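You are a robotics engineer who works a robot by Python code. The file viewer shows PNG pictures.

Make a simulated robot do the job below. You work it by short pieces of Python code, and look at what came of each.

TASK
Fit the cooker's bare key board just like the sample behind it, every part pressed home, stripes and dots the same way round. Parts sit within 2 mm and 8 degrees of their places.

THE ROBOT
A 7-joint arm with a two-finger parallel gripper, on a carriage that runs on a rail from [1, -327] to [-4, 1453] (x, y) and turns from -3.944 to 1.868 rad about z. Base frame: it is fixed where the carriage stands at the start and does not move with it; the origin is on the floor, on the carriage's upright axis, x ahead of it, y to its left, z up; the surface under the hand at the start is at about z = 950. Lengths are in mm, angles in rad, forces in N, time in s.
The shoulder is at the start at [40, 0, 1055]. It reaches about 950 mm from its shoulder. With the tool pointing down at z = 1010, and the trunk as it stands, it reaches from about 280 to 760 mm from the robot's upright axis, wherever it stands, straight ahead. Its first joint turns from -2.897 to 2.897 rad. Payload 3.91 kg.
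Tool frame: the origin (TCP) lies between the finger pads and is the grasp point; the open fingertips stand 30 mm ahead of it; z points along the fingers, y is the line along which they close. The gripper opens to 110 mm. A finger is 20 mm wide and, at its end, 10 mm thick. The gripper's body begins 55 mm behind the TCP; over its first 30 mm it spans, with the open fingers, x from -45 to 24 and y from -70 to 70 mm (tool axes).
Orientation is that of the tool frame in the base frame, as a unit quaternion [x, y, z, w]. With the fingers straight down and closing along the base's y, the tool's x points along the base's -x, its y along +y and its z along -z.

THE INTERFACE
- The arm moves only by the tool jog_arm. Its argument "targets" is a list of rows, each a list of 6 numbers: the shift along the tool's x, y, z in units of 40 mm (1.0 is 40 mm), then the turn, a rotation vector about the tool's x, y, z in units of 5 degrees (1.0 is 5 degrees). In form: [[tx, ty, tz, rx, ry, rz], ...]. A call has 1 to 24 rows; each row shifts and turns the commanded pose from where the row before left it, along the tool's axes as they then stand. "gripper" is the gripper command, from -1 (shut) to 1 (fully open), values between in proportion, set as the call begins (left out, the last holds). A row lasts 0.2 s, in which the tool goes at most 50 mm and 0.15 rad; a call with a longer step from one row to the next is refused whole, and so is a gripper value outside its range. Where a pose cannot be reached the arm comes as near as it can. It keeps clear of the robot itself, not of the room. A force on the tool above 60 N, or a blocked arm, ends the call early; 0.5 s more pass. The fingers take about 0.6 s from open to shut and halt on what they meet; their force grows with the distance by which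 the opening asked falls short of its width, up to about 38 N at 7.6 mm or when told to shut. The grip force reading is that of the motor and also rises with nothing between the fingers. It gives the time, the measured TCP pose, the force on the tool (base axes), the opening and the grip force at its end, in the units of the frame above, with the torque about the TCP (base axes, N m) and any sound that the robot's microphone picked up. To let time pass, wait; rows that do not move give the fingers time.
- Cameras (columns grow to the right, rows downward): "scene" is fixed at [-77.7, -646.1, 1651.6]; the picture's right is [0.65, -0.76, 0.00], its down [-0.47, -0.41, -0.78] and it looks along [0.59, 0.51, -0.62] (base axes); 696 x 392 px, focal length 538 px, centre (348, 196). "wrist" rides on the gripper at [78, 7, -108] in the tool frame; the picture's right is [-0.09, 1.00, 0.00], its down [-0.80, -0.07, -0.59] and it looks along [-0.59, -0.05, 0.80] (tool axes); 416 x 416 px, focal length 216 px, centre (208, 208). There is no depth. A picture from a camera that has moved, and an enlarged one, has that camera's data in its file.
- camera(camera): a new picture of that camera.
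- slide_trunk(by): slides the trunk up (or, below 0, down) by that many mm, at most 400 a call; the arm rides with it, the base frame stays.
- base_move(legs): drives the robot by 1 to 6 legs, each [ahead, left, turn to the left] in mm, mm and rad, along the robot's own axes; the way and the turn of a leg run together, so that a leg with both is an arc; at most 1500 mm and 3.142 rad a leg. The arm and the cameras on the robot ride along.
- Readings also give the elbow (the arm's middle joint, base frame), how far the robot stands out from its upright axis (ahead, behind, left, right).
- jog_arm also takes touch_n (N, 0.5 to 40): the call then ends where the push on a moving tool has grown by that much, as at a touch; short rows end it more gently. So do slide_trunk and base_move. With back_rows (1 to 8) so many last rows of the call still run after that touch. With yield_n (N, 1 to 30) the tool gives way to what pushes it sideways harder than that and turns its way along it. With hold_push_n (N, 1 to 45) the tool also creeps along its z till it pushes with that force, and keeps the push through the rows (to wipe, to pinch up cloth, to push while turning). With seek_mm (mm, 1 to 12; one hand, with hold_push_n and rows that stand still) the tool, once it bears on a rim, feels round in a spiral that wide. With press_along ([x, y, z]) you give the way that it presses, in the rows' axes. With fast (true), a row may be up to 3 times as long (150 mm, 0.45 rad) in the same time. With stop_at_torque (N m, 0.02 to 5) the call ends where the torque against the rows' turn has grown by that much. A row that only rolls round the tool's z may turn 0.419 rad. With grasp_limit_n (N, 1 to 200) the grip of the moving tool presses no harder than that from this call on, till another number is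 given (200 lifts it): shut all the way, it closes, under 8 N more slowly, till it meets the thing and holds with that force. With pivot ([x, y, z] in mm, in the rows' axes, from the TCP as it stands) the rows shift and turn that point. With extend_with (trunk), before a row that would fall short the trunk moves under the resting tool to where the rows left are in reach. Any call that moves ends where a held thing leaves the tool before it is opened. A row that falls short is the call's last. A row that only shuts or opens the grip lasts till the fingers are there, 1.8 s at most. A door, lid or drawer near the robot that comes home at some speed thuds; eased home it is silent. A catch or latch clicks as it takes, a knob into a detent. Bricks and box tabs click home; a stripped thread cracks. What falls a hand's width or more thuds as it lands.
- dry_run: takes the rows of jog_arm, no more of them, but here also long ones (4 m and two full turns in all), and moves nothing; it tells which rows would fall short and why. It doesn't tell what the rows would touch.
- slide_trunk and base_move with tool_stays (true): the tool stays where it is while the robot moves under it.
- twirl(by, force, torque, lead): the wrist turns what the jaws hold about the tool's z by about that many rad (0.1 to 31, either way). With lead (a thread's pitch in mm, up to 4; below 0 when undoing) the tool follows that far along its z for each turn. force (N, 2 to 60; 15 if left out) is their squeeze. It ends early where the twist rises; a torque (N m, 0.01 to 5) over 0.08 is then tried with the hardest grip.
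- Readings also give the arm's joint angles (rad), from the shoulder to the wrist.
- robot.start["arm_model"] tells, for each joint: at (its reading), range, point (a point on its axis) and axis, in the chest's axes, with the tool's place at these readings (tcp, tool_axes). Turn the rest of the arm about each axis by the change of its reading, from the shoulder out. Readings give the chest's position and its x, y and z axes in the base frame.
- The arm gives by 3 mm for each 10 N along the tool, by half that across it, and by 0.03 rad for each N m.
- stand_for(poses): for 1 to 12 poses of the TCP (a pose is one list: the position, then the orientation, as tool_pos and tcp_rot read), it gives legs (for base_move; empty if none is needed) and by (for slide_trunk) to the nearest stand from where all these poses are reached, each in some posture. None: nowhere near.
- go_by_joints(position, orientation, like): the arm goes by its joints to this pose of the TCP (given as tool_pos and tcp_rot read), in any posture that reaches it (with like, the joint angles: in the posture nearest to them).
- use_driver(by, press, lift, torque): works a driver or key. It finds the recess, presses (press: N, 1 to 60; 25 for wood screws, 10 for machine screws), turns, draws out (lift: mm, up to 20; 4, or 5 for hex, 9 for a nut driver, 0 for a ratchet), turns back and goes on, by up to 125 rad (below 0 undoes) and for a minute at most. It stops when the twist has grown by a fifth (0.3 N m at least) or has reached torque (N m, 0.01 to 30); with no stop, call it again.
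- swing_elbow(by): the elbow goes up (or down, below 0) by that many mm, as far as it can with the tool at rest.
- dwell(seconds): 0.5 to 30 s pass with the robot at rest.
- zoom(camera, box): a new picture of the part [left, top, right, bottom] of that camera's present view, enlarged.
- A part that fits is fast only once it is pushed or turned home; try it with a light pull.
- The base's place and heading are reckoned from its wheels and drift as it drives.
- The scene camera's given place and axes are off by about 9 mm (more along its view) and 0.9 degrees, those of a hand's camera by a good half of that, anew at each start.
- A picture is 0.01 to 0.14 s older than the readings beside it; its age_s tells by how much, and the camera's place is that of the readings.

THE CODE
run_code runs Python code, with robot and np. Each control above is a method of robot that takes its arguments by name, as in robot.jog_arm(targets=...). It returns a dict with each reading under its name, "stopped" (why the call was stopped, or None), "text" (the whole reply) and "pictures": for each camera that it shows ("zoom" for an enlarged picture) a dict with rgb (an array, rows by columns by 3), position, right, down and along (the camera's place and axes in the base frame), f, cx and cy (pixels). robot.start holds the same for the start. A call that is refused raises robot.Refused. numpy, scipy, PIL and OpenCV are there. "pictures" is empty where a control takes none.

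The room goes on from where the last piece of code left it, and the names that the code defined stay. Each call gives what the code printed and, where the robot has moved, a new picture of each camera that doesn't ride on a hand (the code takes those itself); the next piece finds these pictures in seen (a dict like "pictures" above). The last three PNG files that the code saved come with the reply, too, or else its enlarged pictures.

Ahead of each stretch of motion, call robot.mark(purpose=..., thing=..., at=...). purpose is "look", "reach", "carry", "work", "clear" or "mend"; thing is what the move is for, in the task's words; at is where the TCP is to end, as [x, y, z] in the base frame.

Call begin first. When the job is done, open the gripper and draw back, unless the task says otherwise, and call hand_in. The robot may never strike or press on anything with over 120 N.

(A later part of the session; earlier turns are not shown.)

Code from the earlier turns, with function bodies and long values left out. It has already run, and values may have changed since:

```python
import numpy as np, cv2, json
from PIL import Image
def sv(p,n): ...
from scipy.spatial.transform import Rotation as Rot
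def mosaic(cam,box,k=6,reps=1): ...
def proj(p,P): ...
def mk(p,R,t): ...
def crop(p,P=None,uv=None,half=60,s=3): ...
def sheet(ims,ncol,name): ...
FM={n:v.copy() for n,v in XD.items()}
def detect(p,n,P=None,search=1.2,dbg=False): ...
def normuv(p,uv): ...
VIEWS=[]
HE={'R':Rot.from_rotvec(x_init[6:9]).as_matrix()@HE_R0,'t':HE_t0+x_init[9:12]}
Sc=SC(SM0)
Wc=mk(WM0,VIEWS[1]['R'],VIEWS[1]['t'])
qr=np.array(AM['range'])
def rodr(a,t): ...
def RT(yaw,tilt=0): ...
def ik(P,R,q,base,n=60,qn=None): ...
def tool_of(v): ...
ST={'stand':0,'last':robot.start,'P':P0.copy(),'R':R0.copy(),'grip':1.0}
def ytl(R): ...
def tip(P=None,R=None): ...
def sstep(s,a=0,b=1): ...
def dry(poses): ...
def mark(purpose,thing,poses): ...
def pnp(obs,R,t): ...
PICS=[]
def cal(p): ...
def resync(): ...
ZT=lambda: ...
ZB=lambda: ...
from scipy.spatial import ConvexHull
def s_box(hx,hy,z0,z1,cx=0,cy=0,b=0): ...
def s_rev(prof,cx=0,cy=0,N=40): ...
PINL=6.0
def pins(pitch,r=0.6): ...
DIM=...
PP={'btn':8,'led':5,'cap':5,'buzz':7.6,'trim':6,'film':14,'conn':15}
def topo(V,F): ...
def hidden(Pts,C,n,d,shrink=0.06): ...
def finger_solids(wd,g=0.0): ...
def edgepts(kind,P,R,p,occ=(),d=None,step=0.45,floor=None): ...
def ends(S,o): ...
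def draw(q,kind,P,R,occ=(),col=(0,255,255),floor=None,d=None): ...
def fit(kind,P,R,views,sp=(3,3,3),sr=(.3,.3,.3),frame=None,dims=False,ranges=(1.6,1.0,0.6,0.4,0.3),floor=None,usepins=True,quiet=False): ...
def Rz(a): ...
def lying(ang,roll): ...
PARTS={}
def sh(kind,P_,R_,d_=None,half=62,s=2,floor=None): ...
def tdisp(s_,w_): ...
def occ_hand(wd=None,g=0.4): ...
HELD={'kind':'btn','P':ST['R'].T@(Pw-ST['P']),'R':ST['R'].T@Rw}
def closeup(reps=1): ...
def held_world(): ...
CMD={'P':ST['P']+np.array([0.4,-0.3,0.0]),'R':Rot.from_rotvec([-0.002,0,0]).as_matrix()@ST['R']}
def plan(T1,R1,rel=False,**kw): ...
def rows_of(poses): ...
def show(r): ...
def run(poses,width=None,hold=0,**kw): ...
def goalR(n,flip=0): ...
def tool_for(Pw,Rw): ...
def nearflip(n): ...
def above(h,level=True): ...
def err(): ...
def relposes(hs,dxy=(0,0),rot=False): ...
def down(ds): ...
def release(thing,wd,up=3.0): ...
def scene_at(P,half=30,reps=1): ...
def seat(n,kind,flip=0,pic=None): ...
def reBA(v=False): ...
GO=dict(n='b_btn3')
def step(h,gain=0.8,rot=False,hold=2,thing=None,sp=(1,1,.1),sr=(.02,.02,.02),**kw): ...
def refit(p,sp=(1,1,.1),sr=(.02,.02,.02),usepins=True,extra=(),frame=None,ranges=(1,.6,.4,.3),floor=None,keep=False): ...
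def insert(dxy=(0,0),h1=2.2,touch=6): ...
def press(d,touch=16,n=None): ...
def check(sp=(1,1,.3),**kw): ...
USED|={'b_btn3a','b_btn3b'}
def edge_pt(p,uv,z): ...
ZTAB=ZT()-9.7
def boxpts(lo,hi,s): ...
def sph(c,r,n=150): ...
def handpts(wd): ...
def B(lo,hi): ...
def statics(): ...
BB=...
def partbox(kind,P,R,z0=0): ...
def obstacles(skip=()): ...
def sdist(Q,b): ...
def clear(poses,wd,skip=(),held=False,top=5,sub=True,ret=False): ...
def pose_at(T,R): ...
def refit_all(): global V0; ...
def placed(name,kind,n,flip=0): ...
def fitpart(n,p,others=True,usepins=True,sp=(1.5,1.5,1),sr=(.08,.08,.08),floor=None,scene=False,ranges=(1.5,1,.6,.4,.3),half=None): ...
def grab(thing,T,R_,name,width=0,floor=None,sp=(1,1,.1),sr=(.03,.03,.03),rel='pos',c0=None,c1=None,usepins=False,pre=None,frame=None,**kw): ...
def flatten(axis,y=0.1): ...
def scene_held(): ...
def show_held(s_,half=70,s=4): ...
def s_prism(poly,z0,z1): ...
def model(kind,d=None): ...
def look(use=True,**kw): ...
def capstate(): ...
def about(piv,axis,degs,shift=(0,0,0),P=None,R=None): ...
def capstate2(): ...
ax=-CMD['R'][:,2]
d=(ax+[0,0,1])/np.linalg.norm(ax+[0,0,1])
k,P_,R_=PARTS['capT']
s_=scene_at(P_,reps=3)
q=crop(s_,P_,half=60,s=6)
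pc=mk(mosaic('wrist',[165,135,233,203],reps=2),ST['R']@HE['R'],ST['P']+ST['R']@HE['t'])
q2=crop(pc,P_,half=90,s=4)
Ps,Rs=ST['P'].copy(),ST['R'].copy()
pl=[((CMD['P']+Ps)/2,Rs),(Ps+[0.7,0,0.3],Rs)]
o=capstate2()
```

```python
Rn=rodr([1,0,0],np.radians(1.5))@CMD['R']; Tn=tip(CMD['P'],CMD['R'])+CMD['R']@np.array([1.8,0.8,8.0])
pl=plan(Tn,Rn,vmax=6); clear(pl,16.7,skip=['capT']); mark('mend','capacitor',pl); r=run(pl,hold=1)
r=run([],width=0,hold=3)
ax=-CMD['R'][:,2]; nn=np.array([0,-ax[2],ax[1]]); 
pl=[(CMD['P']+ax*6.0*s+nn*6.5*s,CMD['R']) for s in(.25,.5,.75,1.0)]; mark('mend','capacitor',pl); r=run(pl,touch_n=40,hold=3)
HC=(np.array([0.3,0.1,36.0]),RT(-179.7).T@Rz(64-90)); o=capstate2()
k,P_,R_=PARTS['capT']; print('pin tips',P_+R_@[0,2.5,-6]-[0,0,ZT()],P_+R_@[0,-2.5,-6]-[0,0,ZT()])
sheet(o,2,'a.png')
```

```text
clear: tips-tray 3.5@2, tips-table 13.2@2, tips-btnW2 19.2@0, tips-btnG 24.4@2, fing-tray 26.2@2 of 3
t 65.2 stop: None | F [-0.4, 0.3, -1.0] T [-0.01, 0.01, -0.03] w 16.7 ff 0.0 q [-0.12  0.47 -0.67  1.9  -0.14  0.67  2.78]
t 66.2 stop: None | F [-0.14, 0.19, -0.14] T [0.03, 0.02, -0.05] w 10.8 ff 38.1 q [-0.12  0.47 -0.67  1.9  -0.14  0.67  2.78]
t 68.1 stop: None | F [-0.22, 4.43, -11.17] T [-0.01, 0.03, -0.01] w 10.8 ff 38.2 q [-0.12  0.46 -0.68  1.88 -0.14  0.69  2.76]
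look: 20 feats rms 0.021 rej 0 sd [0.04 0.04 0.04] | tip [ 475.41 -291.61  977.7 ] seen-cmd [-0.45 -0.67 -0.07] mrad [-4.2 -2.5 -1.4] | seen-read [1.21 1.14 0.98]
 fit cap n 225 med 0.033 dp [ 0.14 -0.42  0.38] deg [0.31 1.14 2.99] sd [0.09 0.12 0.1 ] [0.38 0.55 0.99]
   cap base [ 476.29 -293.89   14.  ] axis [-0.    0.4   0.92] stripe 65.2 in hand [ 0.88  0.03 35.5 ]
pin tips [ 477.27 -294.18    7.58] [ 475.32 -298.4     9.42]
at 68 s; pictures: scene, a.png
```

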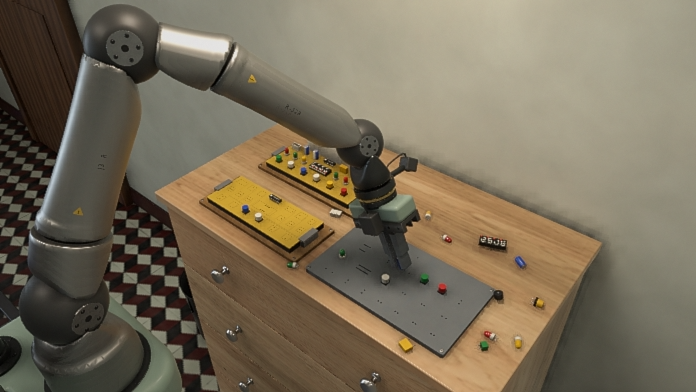

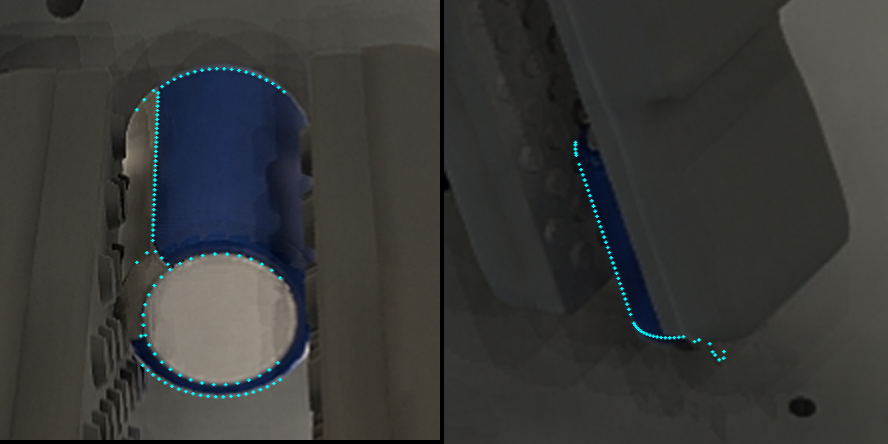

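```python
HELD.update(name='capT',kind='cap'); GO.update(n='b_cap1',thing='capacitor'); GO['flip']=0 if goalR('b_cap1')[0,1]<0 else 180
print(goalR('b_cap1',GO['flip'])[:,1]); flatten_y=HELD['R'][:,2].copy(); print(flatten_y)
T,R_=above(10); print(T,ytl(R_))
pl=plan(T,R_,c0=[0,0,60],c1=[0,0,55],rs=(.05,.9)); clear(pl[1:],11,skip=['capT'],held=True); dry(pl)
mark('carry','capacitor',pl); r=run(pl,hold=2)
p=look(); reBA(); s_=scene_held()
q=refit(closeup(),extra=[s_],sp=(1,.3,.5),sr=(.01,.03,.05)); err(); sheet([q,show_held(s_,s=3,half=84)],2,'a.png')
```

```text
[-1. -0.  0.]
[-0.    0.01 -1.  ]
[461.66  80.81 988.18] (np.float64(-66.76678252665226), np.float64(-0.057816291984034304), np.float64(0.5512234432044224))
  clear: part-board 4.0@16, tips-board 15.3@16, part-base 17.5@16, part-ic 23.7@13.5, part-table 27.7@16 of 17
18 rows; every row is in reach
t 72.3 stop: None | F [0.15, 0.28, -0.63] T [0.0, 0.0, 0.01] w 10.8 ff 38.0 q [-0.31  0.23 -0.14  2.02  0.04  0.88  1.31]
look: 14 feats rms 0.016 rej 0 sd [0.17 0.07 0.08] | tip [461.51  80.01 987.05] seen-cmd [-0.15 -0.8  -1.13] mrad [ 2.5 -3.8  0.3] | seen-read [-0.88  0.54  0.85]
it 2 HE t [  82.92    7.61 -115.64] sd [0.22 0.23 0.99] rot mrad [10.16 -2.23 -8.02] sd [0.46 0.46 1.1 ] z [958.64 972.63] [1.02 1.02] scale 0.9986 []
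 fit cap n 164 med 0.033 dp [ 0.23 -0.03 -0.05] deg [-0.25  0.7   0.17] sd [0.23 0.11 0.43] [0.32 0.39 1.08]
  pin tips - holes [-0.15 -0.4   2.84] base h 8.84 tilt/yaw deg [ 0.84 -0.13 -0.1 ]
at 72 s; pictures: scene, a.png
```

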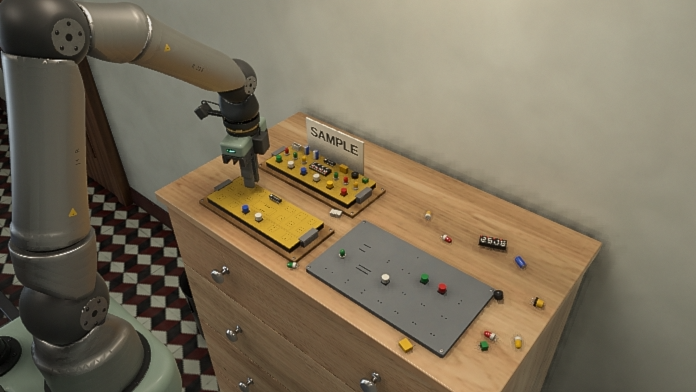

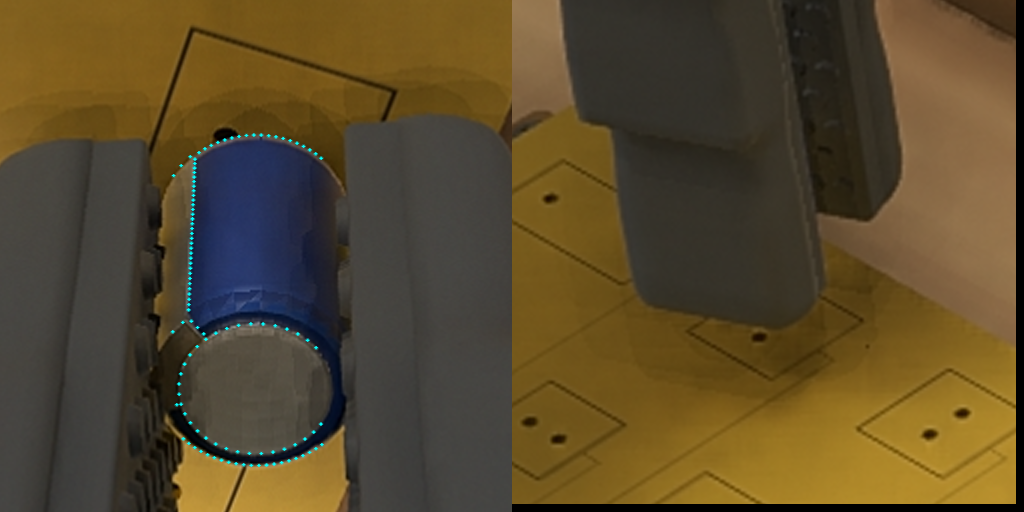

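```python
r=insert(dxy=(0,-0.15),h1=2.0,touch=6.5)
sv(check(sp=(1,.3,.3)),'a.png')
```

```text
t 74.2 stop: None | F [1.2, -0.1, 5.5] T [-0.02, -0.02, 0.03] w 10.8 ff 37.7 q [-0.31  0.24 -0.14  2.03  0.04  0.87  1.31]
look: 14 feats rms 0.013 rej 0 sd [0.16 0.07 0.08] | tip [461.92  80.29 981.82] seen-cmd [-0.15 -0.49  0.84] mrad [ 3.6 -3.9  1.5] | seen-read [ 0.23 -0.19  0.22]
 fit cap n 164 med 0.041 dp [ 0.47  0.12 -0.02] deg [-0.69  1.92  0.53] sd [0.17 0.11 0.28] [0.37 0.37 0.82]
  pin tips - holes [ 0.01  0.43 -2.28] base h 3.71 tilt/yaw deg [ 2.23 -0.1  -0.38]
at 74 s; pictures: scene, a.png
```

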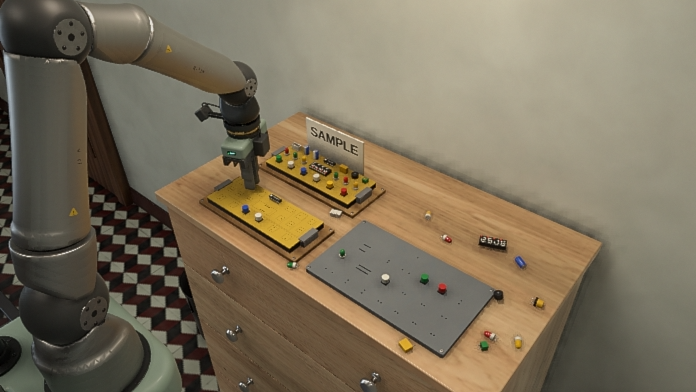

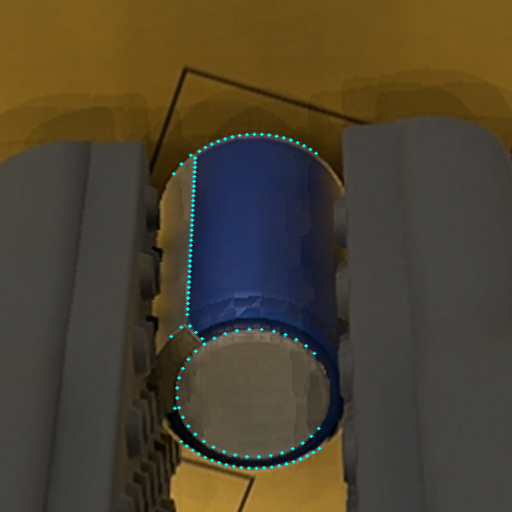

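```python
r=press(6.0,touch=12)
sv(check(sp=(1,.3,.3),sr=(.02,.05,.03)),'a.png')
```

```text
t 75.7 stop: None | F [-0.57, 0.54, 13.0] T [0.0, 0.0, 0.06] w 10.8 ff 38.0 q [-0.31  0.24 -0.14  2.03  0.04  0.86  1.31]
   > heard: snap
look: 14 feats rms 0.012 rej 0 sd [0.16 0.06 0.07] | tip [461.65  80.38 978.66] seen-cmd [-0.43 -0.41  3.68] mrad [ 2.1 -5.1  1.6] | seen-read [-1.08 -0.77 -0.35]
 fit cap n 163 med 0.037 dp [ 0.22 -0.03 -0.01] deg [-0.38  1.44  1.17] sd [0.17 0.11 0.28] [0.37 0.37 0.96]
  pin tips - holes [-0.3   0.15 -5.46] base h 0.54 tilt/yaw deg [ 1.59 -0.06 -1.01]
at 76 s; pictures: scene, a.png
```

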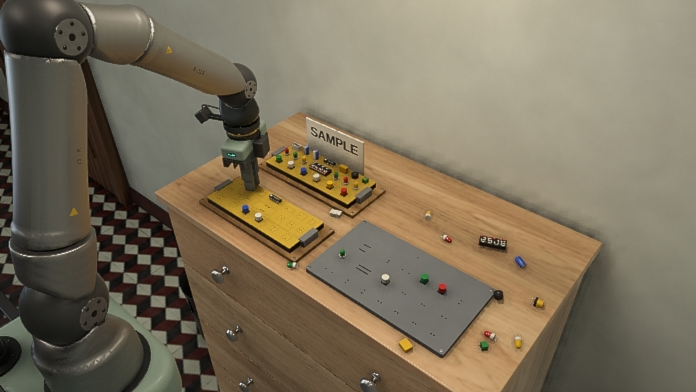

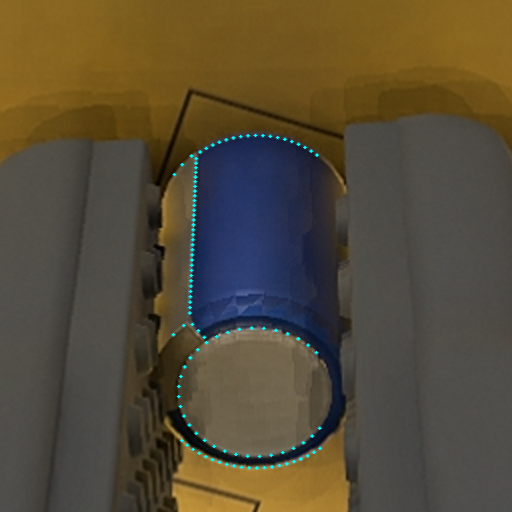

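```python
placed('capT','cap','b_cap1',GO['flip'])
def slant(name,th,hB=1.2,zA=1.4,opt='B'):
    k,P,R=PARTS[name][:3]; a=R[:,2]; u=np.array([0,0,1.])-a*a[2]; u/=np.linalg.norm(u); t=np.radians(th)
    z=-(a*np.sin(t)+u*np.cos(t)); xu=-a*np.cos(t)+u*np.sin(t)
    hA=hB+20*np.cos(t); A=P+a*hA; A=A+u*(ZTAB+zA-A[2])/u[2]
    x=xu if opt=='B' else -xu
    return A+10*xu,np.stack([x,np.cross(z,x),z],1)
def _plan(T1,R1,c0=None,c1=None,dyaw=None,rs=(0.0,1.0),vmax=44,wmax=0.135,nmin=2,mode='yt',roll=None):
    Pa,Ra=ST['P'],ST['R']; T0_=tip(Pa,Ra); T1=np.asarray(T1,float)
    ya,ta,_=ytl(Ra); yb,tb_,_=ytl(R1); dy=(yb-ya+180)%360-180
    if dyaw is not None: dy+=360*round((dyaw-dy)/360)
    ea=Rot.from_matrix(RT(ya,ta).T@Ra).as_rotvec(); eb=Rot.from_matrix(RT(yb,tb_).T@R1).as_rotvec()
    # swing and roll: the tool's z goes the short way, the hand rolls about it
    w_=np.cross(Ra[:,2],R1[:,2]); sw=w_/max(np.linalg.norm(w_),1e-9)*np.arctan2(np.linalg.norm(w_),Ra[:,2]@R1[:,2])
    M=(Rot.from_rotvec(sw).as_matrix()@Ra).T@R1; ro=np.arctan2(M[1,0],M[0,0])
    if roll is not None: ro+=2*np.pi*round((np.radians(roll)-ro)/(2*np.pi))
    C0=T0_+((T1-T0_)/3 if c0 is None else np.asarray(c0,float)); C1=T1+((T0_-T1)/3 if c1 is None else np.asarray(c1,float))
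    def pose(s):
        T=(1-s)**3*T0_+3*s*(1-s)**2*C0+3*s*s*(1-s)*C1+s**3*T1; u=sstep(s,*rs) if rs!=(0,1) else s
        if mode=='yt': R=RT(ya+dy*u,ta+(tb_-ta)*u)@Rot.from_rotvec(ea+(eb-ea)*u).as_matrix()
        else: R=Rot.from_rotvec(sw*u).as_matrix()@Ra@rodr([0,0,1],ro*u)
        return T-30*R[:,2],R
    ss=np.linspace(0,1,201); ps=[pose(s) for s in ss]
    c=np.r_[0,np.cumsum([max(np.linalg.norm(b[0]-a[0])/vmax,np.linalg.norm(Rot.from_matrix(a[1].T@b[1]).as_rotvec())/wmax,1e-9) for a,b in zip(ps,ps[1:])])]
    n=nmin
    while True:
        w2=np.minimum(1,np.minimum((np.arange(n)+1)/2.5,(n-np.arange(n))/3.0))
        if w2.sum()>=c[-1]: break
        n+=1
    ST['roll']=np.degrees(ro)
    return [pose(float(np.interp(v,c,ss))) for v in np.cumsum(w2)/w2.sum()*c[-1]]
def basenow():
    c=ST['last']['chest position']; ax=np.array(ST['last']['chest axes']); return (c[0],c[1],c[2],np.arctan2(ax[0][1],ax[0][0]))
def jpath(poses,q=None,base=None,every=4,quiet=False):
    q=np.array(ST['last']['joint angles']) if q is None else q; base=base or basenow(); worst=(9,0,0); emax=0; tot=0
    for i,(P,R) in enumerate(poses):
        q2,e,pts=ik(P,R,q,base,n=14); tot+=np.abs(q2-q).max(); q=q2; mg=np.minimum(q-qr[:,0],qr[:,1]-q); emax=max(emax,e)
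        if mg.min()<worst[0]: worst=(mg.min(),mg.argmin()+1,i)
        if not quiet and(i%every==every-1 or i==len(poses)-1): print('    ',i,q,'err %.1f'%e,'wrist',pts[5].round(),'elbow',pts[3].round())
    print('   rows %d, least margin %.2f at j%d row %d, max err %.1f, joint travel %.1f'%(len(poses),*worst,emax,tot)); return q
def from_pose(P,R,fn):
    s=(CMD['P'],CMD['R']); CMD['P'],CMD['R']=P,R
    try: return fn()
    finally: CMD['P'],CMD['R']=s
def virt_held(name,T,R):
    k,P_,R_=PARTS[name][:3]; Pt=T-30*R[:,2]; HELD.clear(); HELD.update(name=name,kind=k,P=R.T@(P_-Pt),R=R.T@R_)
def flip_for(n,yaw):
    return min((0,180),key=lambda f:abs((ytl(goalR(n,f)@HELD['R'].T)[0]-yaw+180)%360-180))
T,R_=slant('film',60); print(T,ytl(R_)); clear([pose_at(T,R_)],27,skip=['film'])
for mode in('yt','sr'):
    pl=plan(T+[0,0,14],R_,c0=[0,0,80],c1=[0,0,80],rs=(.08,.92),mode=mode); print(mode,ST['roll']); q=jpath(pl,every=5); clear(pl[1:],27,skip=['capT'])
dry(pl)
virt_held('film',T,R_); GO.update(n='b_film'); GO['flip']=flip_for('b_film',0); T2,R2=above(10); print(T2,ytl(R2)); clear([pose_at(*above(0))],19,skip=['film'])
for mode,kw in(('yt',dict(dyaw=198)),('sr',{})):
    pl2=from_pose(*pose_at(T,R_),lambda:plan(T2,R2,c0=[0,0,110],c1=[0,0,90],rs=(.1,.9),mode=mode,**kw)); print(mode,ST['roll']); jpath(pl2,q=q,every=5); clear(pl2[1:],19,skip=['film'],held=True)
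```

```text
[ 360.17 -385.25  959.4 ] (np.float64(161.7107742844601), np.float64(59.88693760536152), np.float64(0.0))
  clear: tips-table 1.8@0, tips-tray 8.1@0, fing-table 12.8@0, fing-tray 32.7@0, body-table 49.6@0 of 1
yt 131.35024013335973
     4 [-0.01  0.12 -0.2   2.05  0.26  1.01  1.26] err 0.0 wrist [ 436.  -72. 1257.] elbow [ 123.   -7. 1428.]
     9 [ 0.35  0.09 -0.27  2.13  0.6   1.    1.23] err 0.0 wrist [ 351. -219. 1243.] elbow [ 102.  -34. 1430.]
     14 [ 0.69  0.09 -0.28  2.27  1.06  0.88  1.09] err 0.0 wrist [ 241. -289. 1202.] elbow [  87.  -54. 1430.]
     19 [ 0.94  0.22 -0.23  2.4   1.89  0.81  0.61] err 0.0 wrist [ 173. -303. 1126.] elbow [ 102. -102. 1418.]
     21 [ 1.01  0.34 -0.2   2.38  1.99  0.87  0.49] err 0.0 wrist [ 167. -321. 1091.] elbow [ 119. -141. 1401.]
   rows 22, least margin 0.16 at j4 row 19, max err 0.0, joint travel 2.1
  clear: tips-film 8.3@20, tips-tray 14.9@20, tips-table 15.8@20, fing-table 26.8@20, fing-film 28.3@20 of 21
sr 131.35024013335973
     4 [-0.16  0.   -0.19  2.19 -0.07  0.75  1.61] err 0.0 wrist [ 393.  -14. 1256.] elbow [  79.   -2. 1435.]
     9 [ 0.1  -0.14 -0.23  2.38 -0.05  0.42  1.91] err 0.0 wrist [ 312. -100. 1243.] elbow [  21.   -7. 1437.]
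     14 [-0.33 -0.2  -1.    2.48  1.03  0.12  1.1 ] err 0.0 wrist [ 240. -188. 1202.] elbow [  -3.  -49. 1432.]
     19 [-0.79 -1.07 -1.55  2.42  0.99 -0.36  1.04] err 0.0 wrist [ 175. -295. 1125.] elbow [-168. -265. 1237.]
     21 [-0.81 -1.16 -1.65  2.38  0.89 -0.33  1.05] err 0.0 wrist [ 167. -321. 1091.] elbow [-175. -280. 1203.]
   rows 22, least margin 0.08 at j4 row 15, max err 0.0, joint travel 3.0
  clear: tips-film 8.3@20, tips-tray 14.9@20, tips-table 15.8@20, fing-table 26.8@20, fing-film 28.3@20 of 21
22 rows; every row is in reach
[456.31 -29.46 988.83] (np.float64(0.7964805374480627), np.float64(-30.00000000000001), np.float64(-1.4156840769256645e-15))
  clear: tips-board 1.2@0, tips-ic 9.0@0, tips-base 14.7@0, fing-board 23.1@0, tips-table 24.9@0 of 1
yt 165.95817392379197
     4 [-0.92 -0.46 -1.86  2.24  0.76  0.48  1.36] err 0.0 wrist [ 200. -337. 1180.] elbow [ -39. -165. 1391.]
     9 [-1.13 -0.64 -1.73  1.98 -0.07  0.91  1.81] err 0.0 wrist [ 292. -351. 1237.] elbow [ -26. -225. 1358.]
     14 [-1.39 -0.84 -1.53  1.88 -0.55  1.3   1.85] err 0.0 wrist [ 386. -287. 1272.] elbow [  26. -285. 1310.]
     19 [-1.58 -0.89 -1.4   1.95 -0.84  1.46  1.64] err 0.0 wrist [ 422. -176. 1284.] elbow [  79. -291. 1300.]
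     24 [-1.62 -0.88 -1.28  2.15 -1.07  1.35  1.34] err 0.0 wrist [ 389.  -83. 1273.] elbow [  89. -283. 1307.]
     29 [-1.6  -0.94 -1.22  2.38 -1.35  1.04  1.06] err 0.0 wrist [ 336.  -48. 1228.] elbow [  83. -299. 1289.]
     31 [-1.68 -0.91 -1.34  2.43 -1.47  0.95  1.16] err 0.0 wrist [ 339.  -31. 1192.] elbow [ 107. -289. 1296.]
   rows 32, least margin 0.14 at j4 row 31, max err 0.0, joint travel 3.3
  clear: part-board 4.0@30, tips-board 11.2@30, tips-ic 12.6@30, part-base 17.5@30, part-ic 19.2@30 of 31
sr 165.95817392379197
     4 [-0.81 -1.   -1.4   2.46  1.25 -0.43  1.43] err 0.0 wrist [ 195. -257. 1164.] elbow [-153. -255. 1265.]
     9 [-0.88 -0.92 -1.25  2.48  1.54 -0.56  2.03] err 0.0 wrist [ 227. -204. 1201.] elbow [-120. -252. 1295.]
     14 [-0.91 -0.68 -1.16  2.46  1.87 -0.48  2.61] err 0.0 wrist [ 260. -156. 1225.] elbow [ -72. -201. 1360.]
     19 [-0.77 -0.33 -0.99  2.42  2.62 -0.33  2.75] err 0.0 wrist [ 297. -105. 1236.] elbow [ -14.  -96. 1421.]
     24 [-1.02 -0.1  -1.09  2.41  2.86 -0.26  3.  ] err 97.1 wrist [ 339.  -34. 1207.] elbow [  58.  -35. 1435.]
     25 [-1.33 -0.08 -1.4   2.42  2.86 -0.21  3.  ] err 98.4 wrist [ 340.  -31. 1193.] elbow [  70.  -32. 1435.]
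   rows 26, least margin 0.00 at j5 row 22, max err 98.4, joint travel 3.2
  clear: part-board 4.0@24, tips-board 11.2@24, tips-ic 12.6@24, part-base 17.5@24, part-ic 19.2@24 of 25
at 76 s; pictures: scene
```

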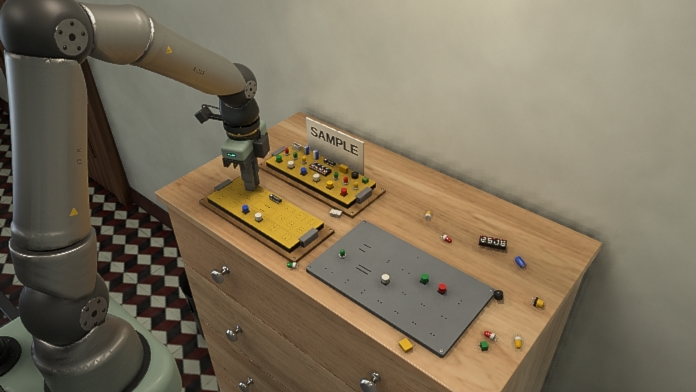

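```python
ZTAB=ZT()-9.3
release('capacitor',22,up=3.6)
T,R_=slant('film',60)
pl=plan(T+[0,0,14],R_,c0=[0,0,85],c1=[0,0,80],rs=(.1,.92)); clear(pl[1:],28,skip=['capT'])
mark('reach','film capacitor',pl); r=run(pl,width=28,hold=2)
p=look(); reBA(); p=cal(p)
o=fitpart('film',p,scene=False,sr=(.03,.03,.05)); o.append(seat('b_cap1','cap',0 if goalR('b_cap1')[0,1]<0 else 180)); sheet(o,2,'a.png'); print(ZT())
```

```text
t 76.5 stop: None | F [-0.1, 0.0, -0.3] T [-0.02, -0.04, 0.02] w 21.7 ff 0.1 q [-0.31  0.24 -0.14  2.03  0.04  0.86  1.32]
  clear: tips-film 8.5@20, tips-tray 14.7@20, tips-table 15.8@20, fing-table 26.8@20, fing-film 28.4@20 of 21
t 81.6 stop: None | F [0.18, -0.17, -0.07] T [0.01, 0.02, -0.01] w 27.8 ff 0.1 q [ 0.61  0.41 -0.65  2.38  2.    1.02  0.57]
look: 23 feats rms 0.012 rej 0 sd [0.03 0.04 0.04] | tip [ 357.96 -385.    971.46] seen-cmd [-2.2   0.25 -1.93] mrad [ 1.7 -0.1 -4.9] | seen-read [0.46 0.34 0.12]
it 1 HE t [  82.94    7.59 -115.43] sd [0.21 0.21 0.57] rot mrad [10.16 -2.19 -7.93] sd [0.45 0.45 0.96] z [958.39 972.38] [0.56 0.56] scale 0.9988 []
 fit film n 790 med 0.056 dp [-0.57 -0.33 -0.63] deg [ 0.46 -0.12  0.2 ] sd [0.03 0.03 0.06] [0.35 0.32 0.15]
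   film [ 365.47 -387.53  953.05] axis [-0.95  0.31  0.  ] pinline [-0.31 -0.95 -0.02]
 fit cap n 318 med 0.064 dp [-0.23  0.17  0.05] deg [-0.45  0.17  0.98] sd [0.1  0.12 0.15] [0.45 0.39 0.74]
958.3939139634895
at 82 s; pictures: scene, a.png
```

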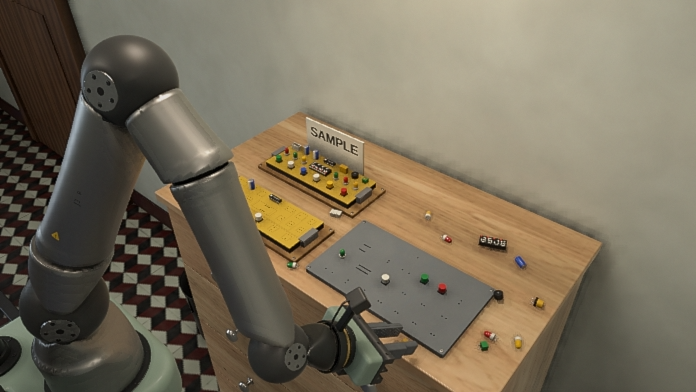

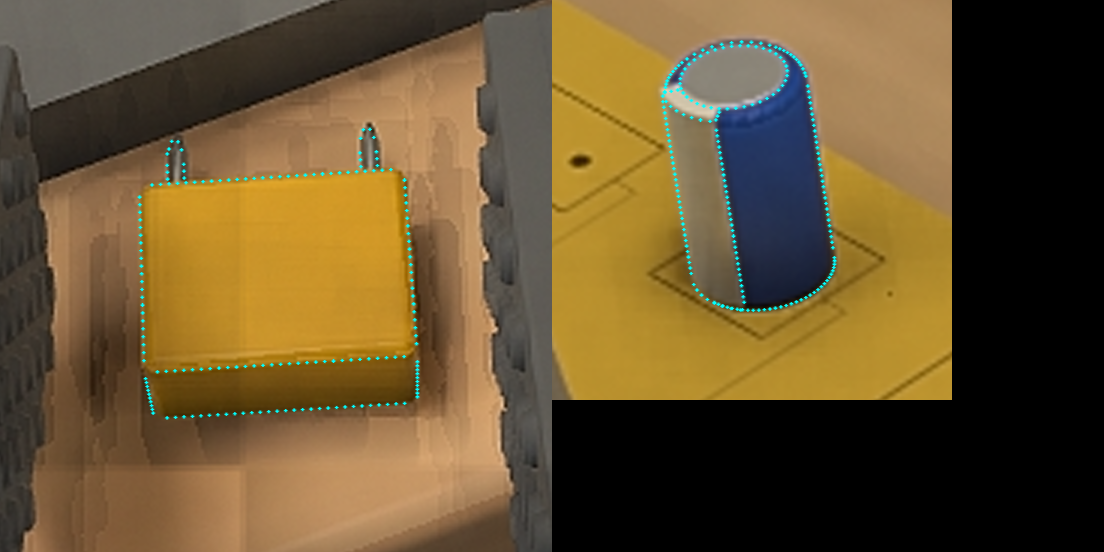

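```python
def ztab():
    global ZTAB; ZTAB=ZT()-9.0
ztab()
def corners(name):
    k,P,R=PARTS[name][:3]; a=R[:,2]
    C=[ST['P']+ST['R']@[x_,0,30] for x_ in(-10,10)]; lo=min(C,key=lambda c:c[2]); hb=min((c-P)@a for c in C)
    mid=P+a*BB[k][2]*0.6; print('   low corner %.2f over table, board-side corner h %.2f, sideways %.2f'%(lo[2]-ZTAB,hb,(mid-ST['P'])@ST['R'][:,1]))
def descend(name,thing,T,R_,gain=0.8,pre=None,touch=8):
    e=tip(CMD['P'],CMD['R'])-tip(); pl=plan(T+gain*e,R_,vmax=6); clear(pl,pre or ST['last']['gripper_width'],skip=[name],top=3)
    mark('reach',thing,pl); r=run(pl,hold=2,width=pre,touch_n=touch); p=look(); corners(name); return p
def close(name,thing,sp=(1,1.5,.6),sr=(.03,.08,.05),scene=False,usepins=True,**kw):
    kind,Pw,Rw=PARTS[name][:3]; r=run([],width=0,hold=3,**kw); p=look()
    HELD.clear(); HELD.update(name=name,kind=kind,P=ST['R'].T@(Pw-ST['P']),R=ST['R'].T@Rw); GO['thing']=thing
    mid=HELD['P']+HELD['R'][:,2]*BB[kind][2]*0.6; HELD['P'][1]-=mid[1]-0.1
    ex=[scene_held()] if scene else []
    a=Rw[:,2]; c=ST['R'][:,1]; fr=np.stack([a,c,np.cross(a,c)],1)
    q=refit(closeup(),sp=sp,sr=sr,frame=fr,usepins=usepins,ranges=(1.5,1,.6,.4,.3),keep=True,extra=ex); print(' held at',HELD['P'],'axis',HELD['R'][:,2],'pinline',HELD['R'][:,1])
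    Pw,Rw=held_world(); PARTS[name]=[kind,Pw,Rw]; corners(name)
    return [q]+([show_held(ex[0],s=3,half=84)] if scene else [])
T,R_=slant('film',60,hB=1.5,zA=1.4); p=descend('film','film capacitor',T,R_)
sv(crop(p,PARTS['film'][1],half=130,s=2),'a.png')
```

```text
clear: tips-table 3.3@3, tips-tray 8.3@3, fing-table 14.3@3 of 4
t 82.9 stop: None | F [0.12, -0.4, -0.24] T [-0.02, 0.01, 0.01] w 27.8 ff 0.0 q [ 0.62  0.45 -0.64  2.38  2.02  1.05  0.55]
look: too few features 0
   low corner 2.92 over table, board-side corner h 0.41, sideways 0.32
at 83 s; pictures: scene, a.png
```

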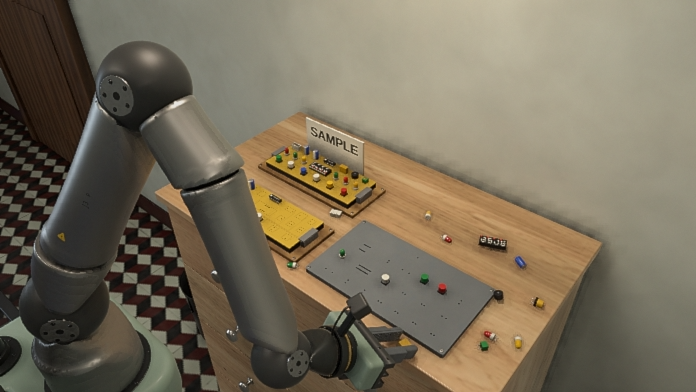

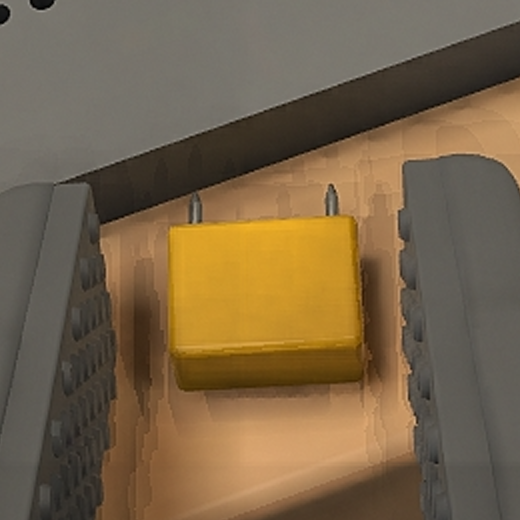

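```python
def locate(p,R,t,search=2.0):
    fn=[n for n in FM if n not in USED]; best=(R,t,{},None)
    def det(R,t,sr):
        q=mk(p,R,t); obs={}
        for n in fn:
            uv=detect(q,n,search=sr)
            if uv is not None: obs[n]=normuv(q,uv)
        return obs
    R0_,t0_=R,t
    for off in [(0,0),(1.5,0),(-1.5,0),(0,1.5),(0,-1.5),(1.5,1.5),(-1.5,1.5),(1.5,-1.5),(-1.5,-1.5),(3,0),(-3,0),(0,3),(0,-3)]:
        R,t=R0_,t0_+[off[0],off[1],0]; obs=det(R,t,1.4)
        if len(obs)<2: continue
        for it in range(2):
            R,t,e,sd=pnp(obs,R0_,t0_ if it else t); obs=det(R,t,1.0)
            if len(obs)<2: break
        if len(obs)<3: continue
        R,t,e,sd=pnp(obs,R0_,t0_); good={n:v for (n,v),ee in zip(obs.items(),e) if ee<0.12}
        if len(good)>=3 and len(good)>len(best[2]):
            R,t,e,sd=pnp(good,R0_,t0_); best=(R,t,good,(np.sqrt((e**2).mean()),sd,len(obs)-len(good)))
            if len(good)>=9 and len(obs)-len(good)<=2: break
    return best
VIEWS.pop(); p=look(); corners('film'); sv(draw(crop(p,PARTS['film'][1],half=130,s=2),*PARTS['film']),'a.png')
```

```text
look: 21 feats rms 0.010 rej 0 sd [0.03 0.04 0.04] | tip [ 359.03 -384.69  959.6 ] seen-cmd [-1.69  0.99 -1.08] mrad [ 1.1 -0.2  0.9] | seen-read [-1.14  0.73 -1.64]
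   low corner 1.55 over table, board-side corner h 2.02, sideways 0.71
at 83 s; pictures: a.png
```

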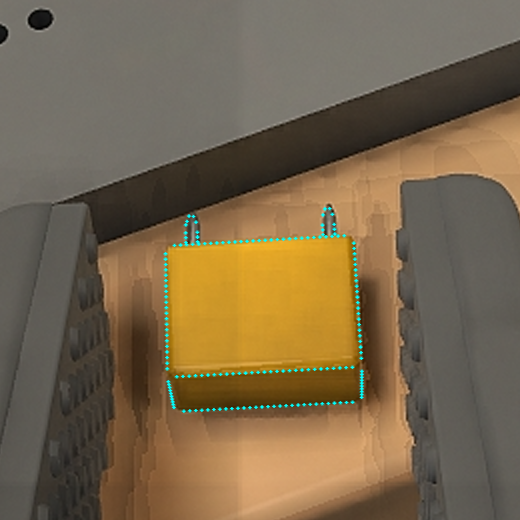

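```python
o=close('film','film capacitor',sp=(1,.5,.3)); sheet(o,2,'a.png')
GO.update(n='b_film'); GO['flip']=flip_for('b_film',0); T2,R2=above(10.5); print(T2,ytl(R2))
pl=plan(T2,R2,c0=[0,0,110],c1=[0,0,90],rs=(.1,.9),dyaw=198); jpath(pl,every=6); clear(pl[1:],19,skip=['film'],held=True); dry(pl)
```

```text
t 83.9 stop: None | F [0.26, 0.1, 0.13] T [0.01, -0.04, 0.01] w 17.9 ff 38.0 q [ 0.62  0.45 -0.64  2.38  2.02  1.05  0.55]
look: 21 feats rms 0.011 rej 0 sd [0.03 0.04 0.04] | tip [ 359.02 -384.66  959.61] seen-cmd [-1.36  0.82 -0.85] mrad [ 0.9 -0.   0.9] | seen-read [-1.15  0.75 -1.62]
 fit film n 140 med 0.036 dp [-0.03 -0.17  0.09] deg [ 0.18 -4.8   1.94] sd [0.19 0.12 0.28] [1.53 0.68 1.04]
 held at [-2.05 -0.06 39.35] axis [-0.43  0.03 -0.9 ] pinline [0.   1.   0.03]
   low corner 1.57 over table, board-side corner h 3.32, sideways 0.23
[456.17 -29.67 990.46] (np.float64(0.9427670773464943), np.float64(-25.208168096597934), np.float64(1.8684927908318418))
     5 [ 0.78  0.19 -0.36  2.18  1.17  0.96  1.01] err 0.0 wrist [ 212. -345. 1192.] elbow [ 107.  -85. 1421.]
     11 [ 0.75  0.23 -0.13  1.92  0.57  1.18  1.06] err 0.0 wrist [ 328. -338. 1252.] elbow [ 126.  -87. 1417.]
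     17 [0.58 0.18 0.03 1.89 0.17 1.18 0.85] err 0.0 wrist [ 414. -233. 1282.] elbow [ 130.  -58. 1422.]
     23 [ 0.4   0.04  0.11  2.06 -0.04  0.92  0.49] err 0.0 wrist [ 407. -112. 1281.] elbow [  92.  -18. 1433.]
     29 [ 0.25 -0.06  0.08  2.32  0.22  0.48 -0.32] err 0.0 wrist [ 353.  -56. 1238.] elbow [  56.   -2. 1437.]
     31 [ 0.21  0.01  0.09  2.36  0.25  0.35 -0.35] err 0.0 wrist [ 356.  -38. 1203.] elbow [  80.   -6. 1435.]
   rows 32, least margin 0.18 at j4 row 1, max err 0.0, joint travel 3.2
  clear: part-board 4.5@30, tips-board 13.2@30, tips-ic 14.3@30, part-base 18.0@30, part-ic 19.2@30 of 31
32 rows; every row is in reach
at 84 s; pictures: scene, a.png
```

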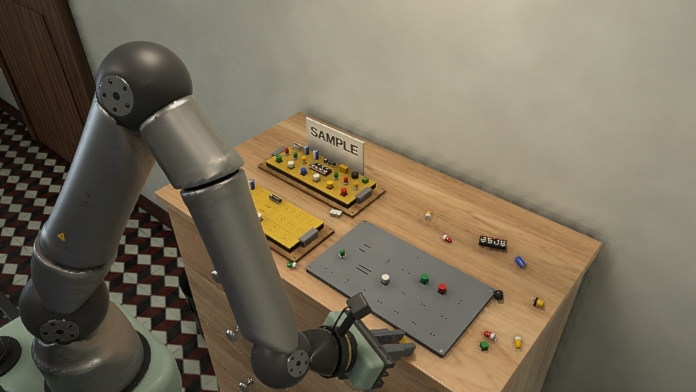

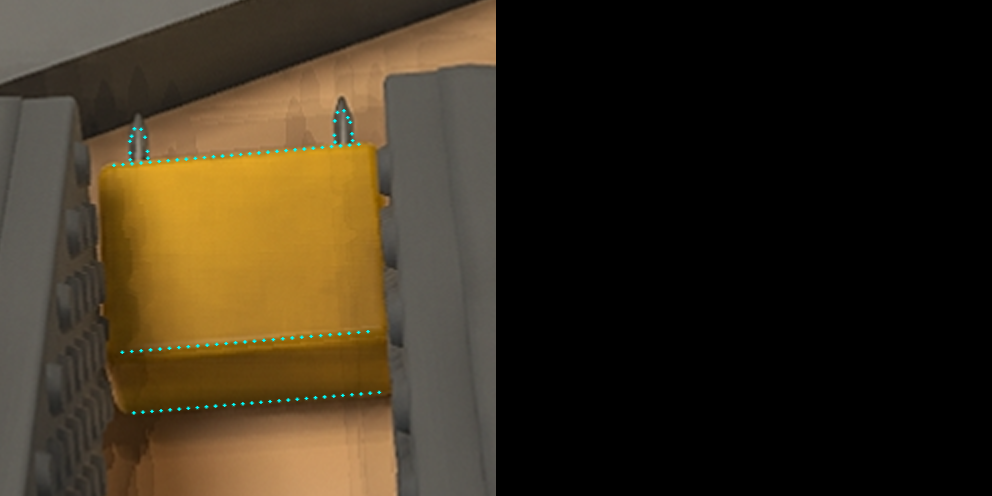

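```python
pa,pb=cal(PICS[-2]),cal(PICS[-1]); c=proj(pa,PARTS['film'][1]+PARTS['film'][2][:,2]*5)
qa_,qb_=crop(pa,uv=c,half=70,s=5),crop(pb,uv=c,half=70,s=5)
m=np.dstack([qa_['rgb'][...,0],qb_['rgb'][...,0],qb_['rgb'][...,0]])
sheet([qa_,qb_,m],3,'d/x.png'); Image.open('d/x.png').resize((1800,600)).save('a.png')
```

```text
at 84 s; pictures: a.png
```

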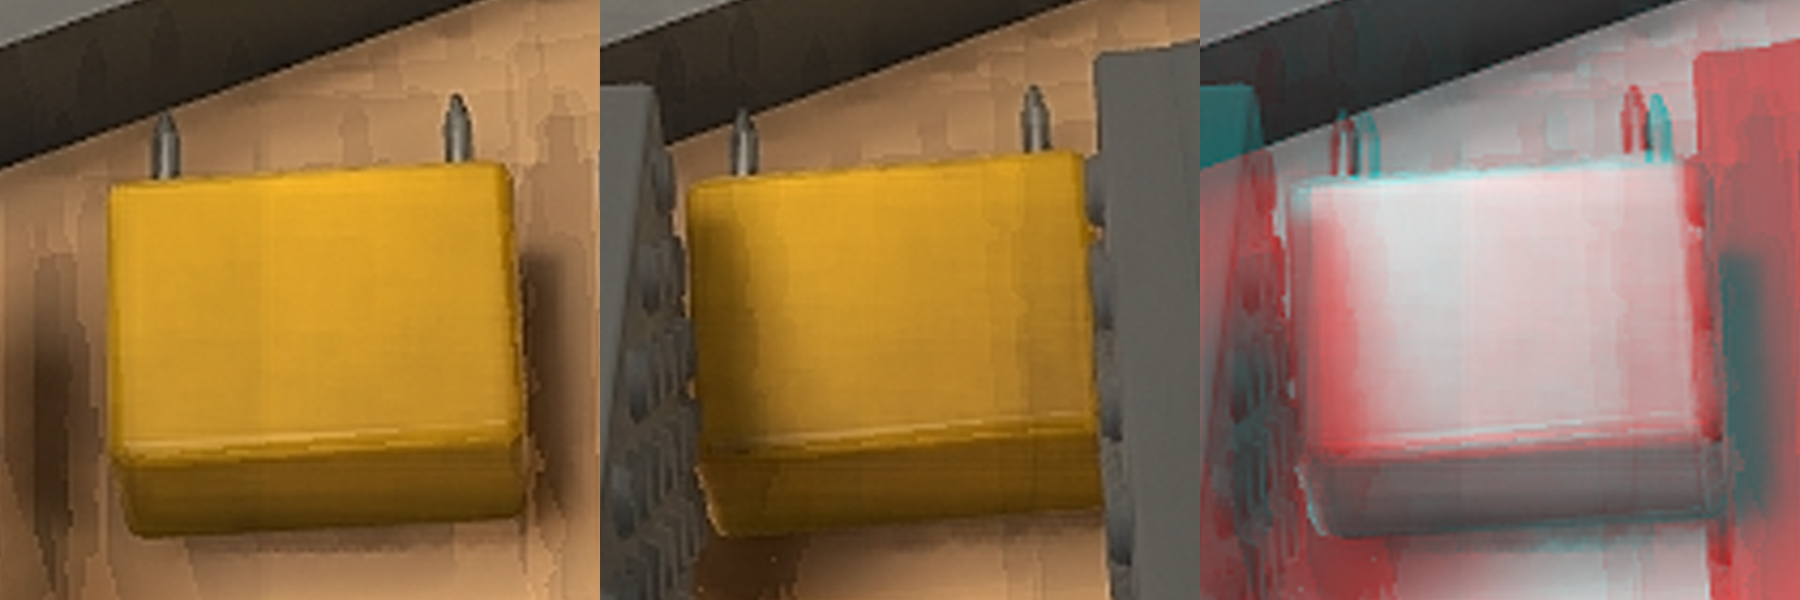

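```python
_dirs=np.array([[np.cos(e)*np.cos(a),np.cos(e)*np.sin(a),np.sin(e)] for e in np.radians([0,30,60]) for a in np.radians([0,30,60,90])]+[[0,0,1.]])
_sg=np.array([[a,b,c] for a in(-1,1) for b in(-1,1) for c in(-1,1)],float)
def _rv(h,r): return np.concatenate([s*(h-r)+s*_dirs*r for s in _sg])
_V=_rv(np.array([3.,4,5]),1.0); _h=ConvexHull(_V,qhull_options='Qt')
_RF=[[int(v) for v in (t if np.cross(_V[t[1]]-_V[t[0]],_V[t[2]]-_V[t[0]])@e[:3]>0 else t[::-1])] for t,e in zip(_h.simplices,_h.equations)]
def s_rbox(hx,hy,z0,z1,r): return _rv(np.array([hx,hy,(z1-z0)/2]),r)+[0,0,(z0+z1)/2],_RF
def pins(pitch,r=0.62): return [s_rev([(0.17,-PINL),(r,-PINL+1.4),(r,0)],0,s*pitch/2,N=4)[0:0] or s_rev([(0.17,-PINL),(r,-PINL+1.4),(r,0)],0,s*pitch/2,N=12) for s in(-1,1)]
FIL={'film':0.8,'trim':0.45,'conn':0.35}
_model2=model
def model(kind,d=None):
    d=DIM[kind] if d is None else d
    if kind in FIL: return [s_rbox(d[0],d[1],0,d[2],FIL[kind])]+pins(PP[kind])
    return _model2(kind,d)
def edgepts(kind,P,R,p,occ=(),d=None,step=0.45,floor=None):
    S=model(kind,d); C=R.T@(p['position']-P); tp=[topo(*s) for s in S]; out=[]; npin=len(S)-2 if kind in PP else 99
    for si,((V,F),(E,EF,n,dd)) in enumerate(zip(S,tp)):
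        fr=n@C>dd; f0,f1=fr[EF[:,0]],fr[EF[:,1]]; sharp=(n[EF[:,0]]*n[EF[:,1]]).sum(1)<0.6
        for e in np.nonzero((f0!=f1)|(sharp&(f0|f1)))[0]:
            L=np.linalg.norm(V[E[e,0]]-V[E[e,1]]); k=max(1,int(round(L/step)))
            if si>=npin and E[e].max()<12:
                m=(V[E[e,0]]+V[E[e,1]])/2; t_=V[E[e,1]]-V[E[e,0]]; v=C-m; v[2]=0
                if f0[e]!=f1[e] and abs(t_@v)/np.linalg.norm(t_)/np.linalg.norm(v)<0.55: out+=[(si,E[e,0],E[e,1],0.5,1)]*3
                continue
            if L<0.2 or (si>=npin and E[e].min()>=24): continue
            for t in (np.arange(k)+.5)/k:
                if L>3 and min(t,1-t)*L<0.6 and kind not in FIL: continue
                out.append((si,E[e,0],E[e,1],t,f0[e]!=f1[e]))
    out=np.array(out); A,B_=ends(S,out); Q=A+(B_-A)*out[:,3:4]; vis=np.ones(len(Q),bool)
    for (E,EF,n,dd) in tp: vis&=~hidden(Q,C,n,dd)
    Qw=Q@R.T+P
    for (Po,Ro,So) in occ:
        for s in So:
            _,_,n,dd=topo(*s); vis&=~hidden((Qw-Po)@Ro,Ro.T@(p['position']-Po),n,dd)
    if floor is not None: vis&=Qw[:,2]>floor
    return out[vis]
V0=[(Sc,()),(Wc,())]
R_=lying(161.7,0); P_=np.array([365.47,-387.53,953.1]); pv=[cal(x_) for x_ in PICS if x_['view'] is VIEWS[-3]][0]
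def occ_of(p,wd): return [(*tool_of(p['view']),finger_solids(wd-.6,.4))]
P_,R_,d_=fit('film',P_,R_,V0+[(pa,occ_of(pa,27.8)),(pv,occ_of(pv,27.8))],dims=True,sp=(1,1,1),sr=(.02,.02,.05),ranges=(1,.6,.4,.3,.25)); print(P_,R_[:,2],R_[:,1],P_[2]-d_[0]-ZT())
o=[draw(crop(pa,P_+R_[:,2]*5,half=70,s=4),'film',P_,R_,d=d_)]; DIM['film']=list(d_); filmP=(P_,R_)
for n in('trim','conn'):
    P_,R_,d_=fit(n,*PARTS[n][1:3],V0,dims=True,sp=(1,1,1),sr=(.02,.02,.05),ranges=(1.5,1,.6,.4,.3,.25)); print(P_,P_[2]-d_[0]-ZT()); DIM[n]=list(d_); PARTS[n]=[n,P_,R_]; o.append(draw(crop(Sc,P_+R_[:,2]*4,half=56,s=5),n,P_,R_))
sheet(o,3,'a.png')
```

```text
fit film n 931 med 0.070 dp [ 0.09 -0.08 -0.14] deg [ 0.92 -0.2   0.02] sd [0.04 0.03 0.07] [0.38 0.39 0.15] dims [ 4.26  9.39 14.81]
[ 365.56 -387.61  952.96] [-0.95  0.31  0.  ] [-0.31 -0.95 -0.02] -9.698807004950254
 fit trim n 396 med 0.064 dp [ 0.18 -0.47 -1.59] deg [0.76 1.37 0.72] sd [0.04 0.04 0.06] [0.47 0.45 0.31] dims [5.43 5.38 9.62]
[ 430.99 -476.03  954.08] -9.73898363969306
 fit conn n 494 med 0.073 dp [-0.06  0.57 -0.45] deg [0.07 1.25 0.41] sd [0.1  0.08 0.14] [0.41 0.64 0.29] dims [ 5.08 10.81 11.9 ]
[521.23 -94.88 953.73] -9.746146987296243
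at 84 s; pictures: a.png
```

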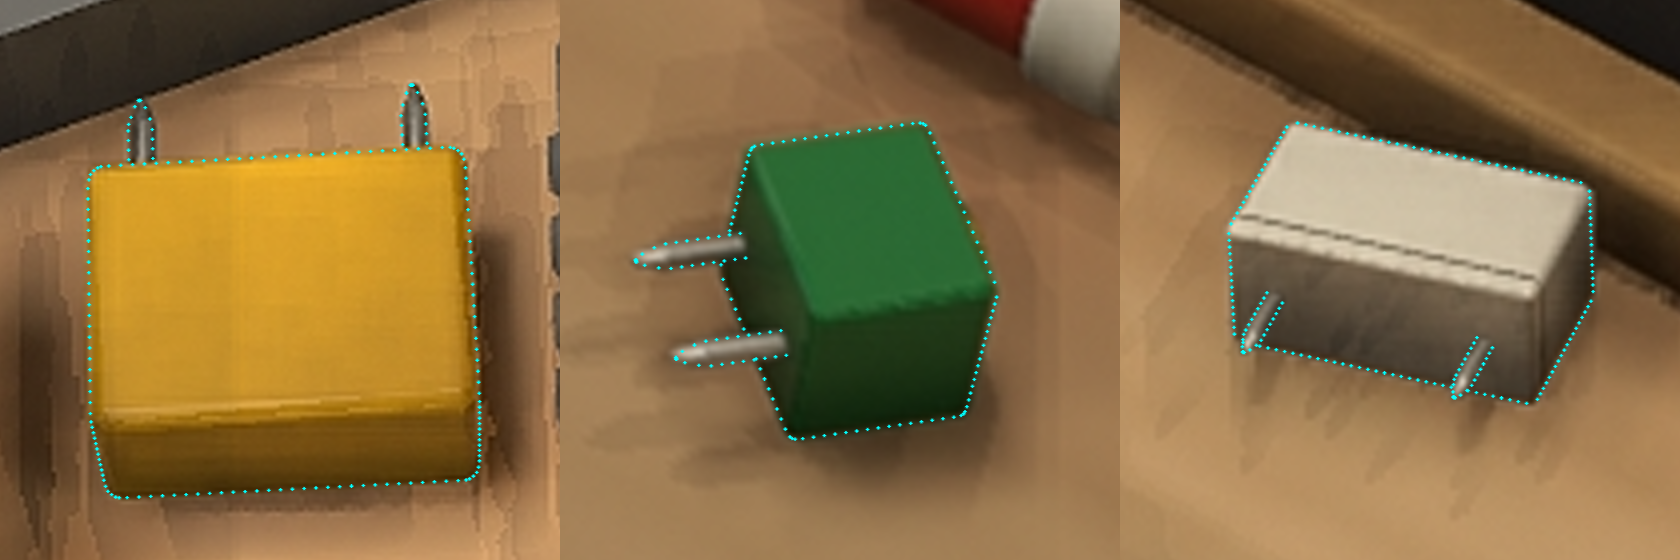

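```python
def ztab():
    global ZTAB; ZTAB=ZT()-9.75
ztab(); BB.update(film=(4.3,9.4,14.8),trim=(5.4,5.4,10.2),conn=(5.1,10.9,11.9))
def partframe():
    a=held_world()[1][:,2]; c=ST['R'][:,1]; c=c-a*(a@c); c/=np.linalg.norm(c); return np.stack([a,c,np.cross(a,c)],1)
HELD.clear(); HELD.update(name='film',kind='film',P=ST['R'].T@(filmP[0]-ST['P'])-[0,0.9,0],R=ST['R'].T@filmP[1])
pc=closeup(); q=refit(pc,sp=(1,1,.1),sr=(.008,.02,.05),frame=partframe(),keep=True,ranges=(1.2,1,.6,.4,.3,.25)); print(HELD['P'],HELD['R'].T); REF=pc
GO['flip']=flip_for('b_film',0); T2,R2=above(11); print(T2,ytl(R2))
pl=plan(T2,R2,c0=[0,0,110],c1=[0,0,90],rs=(.1,.9),dyaw=198); clear(pl[1:],19,skip=['film'],held=True)
mark('carry','film capacitor',pl); r=run(pl,hold=2)
p=look(); reBA(); pc=closeup(); q2=refit(pc,sp=(.5,.5,.1),sr=(.005,.01,.02),frame=partframe(),ranges=(.6,.4,.3,.25)); err()
sheet([q,q2],2,'a.png')
```

```text
fit film n 121 med 0.024 dp [-0.4   0.08  0.01] deg [0.05 0.23 1.88] sd [0.08 0.07 0.1 ] [0.45 0.69 0.49]
[-1.96 -0.03 39.85] [[-0.86 -0.01  0.5 ]
 [ 0.    1.    0.03]
 [-0.5   0.03 -0.86]]
[455.35 -29.69 990.9 ] (np.float64(1.0439865754936046), np.float64(-30.28859356327978), np.float64(1.63225466553379))
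  clear: part-board 5.0@30, tips-board 12.9@30, tips-ic 14.8@30, part-base 18.5@30, part-ic 19.3@30 of 31
t 91.4 stop: None | F [-0.04, -0.04, -0.27] T [-0.01, 0.0, 0.01] w 17.9 ff 37.6 q [-0.26 -0.02 -0.38  2.43  0.41  0.23 -0.51]
look: 28 feats rms 0.025 rej 0 sd [0.03 0.02 0.03] | tip [454.78 -30.88 990.69] seen-cmd [-0.57 -1.19 -0.21] mrad [ 1.  -0.6  0.1] | seen-read [-1.06 -1.32 -0.92]
it 2 HE t [  83.04    7.55 -116.48] sd [0.2  0.19 0.44] rot mrad [10.33 -2.27 -7.97] sd [0.43 0.43 0.83] z [959.48 973.47] [0.42 0.42] scale 0.9990 []
 fit film n 121 med 0.052 dp [ 0.36 -0.07  0.01] deg [-0.    0.07 -0.13] sd [0.08 0.07 0.1 ] [0.28 0.48 0.48]
  pin tips - holes [-0.01 -1.14  4.3 ] base h 10.30 tilt/yaw deg [0.19 0.04 0.  ]
at 91 s; pictures: scene, a.png
```

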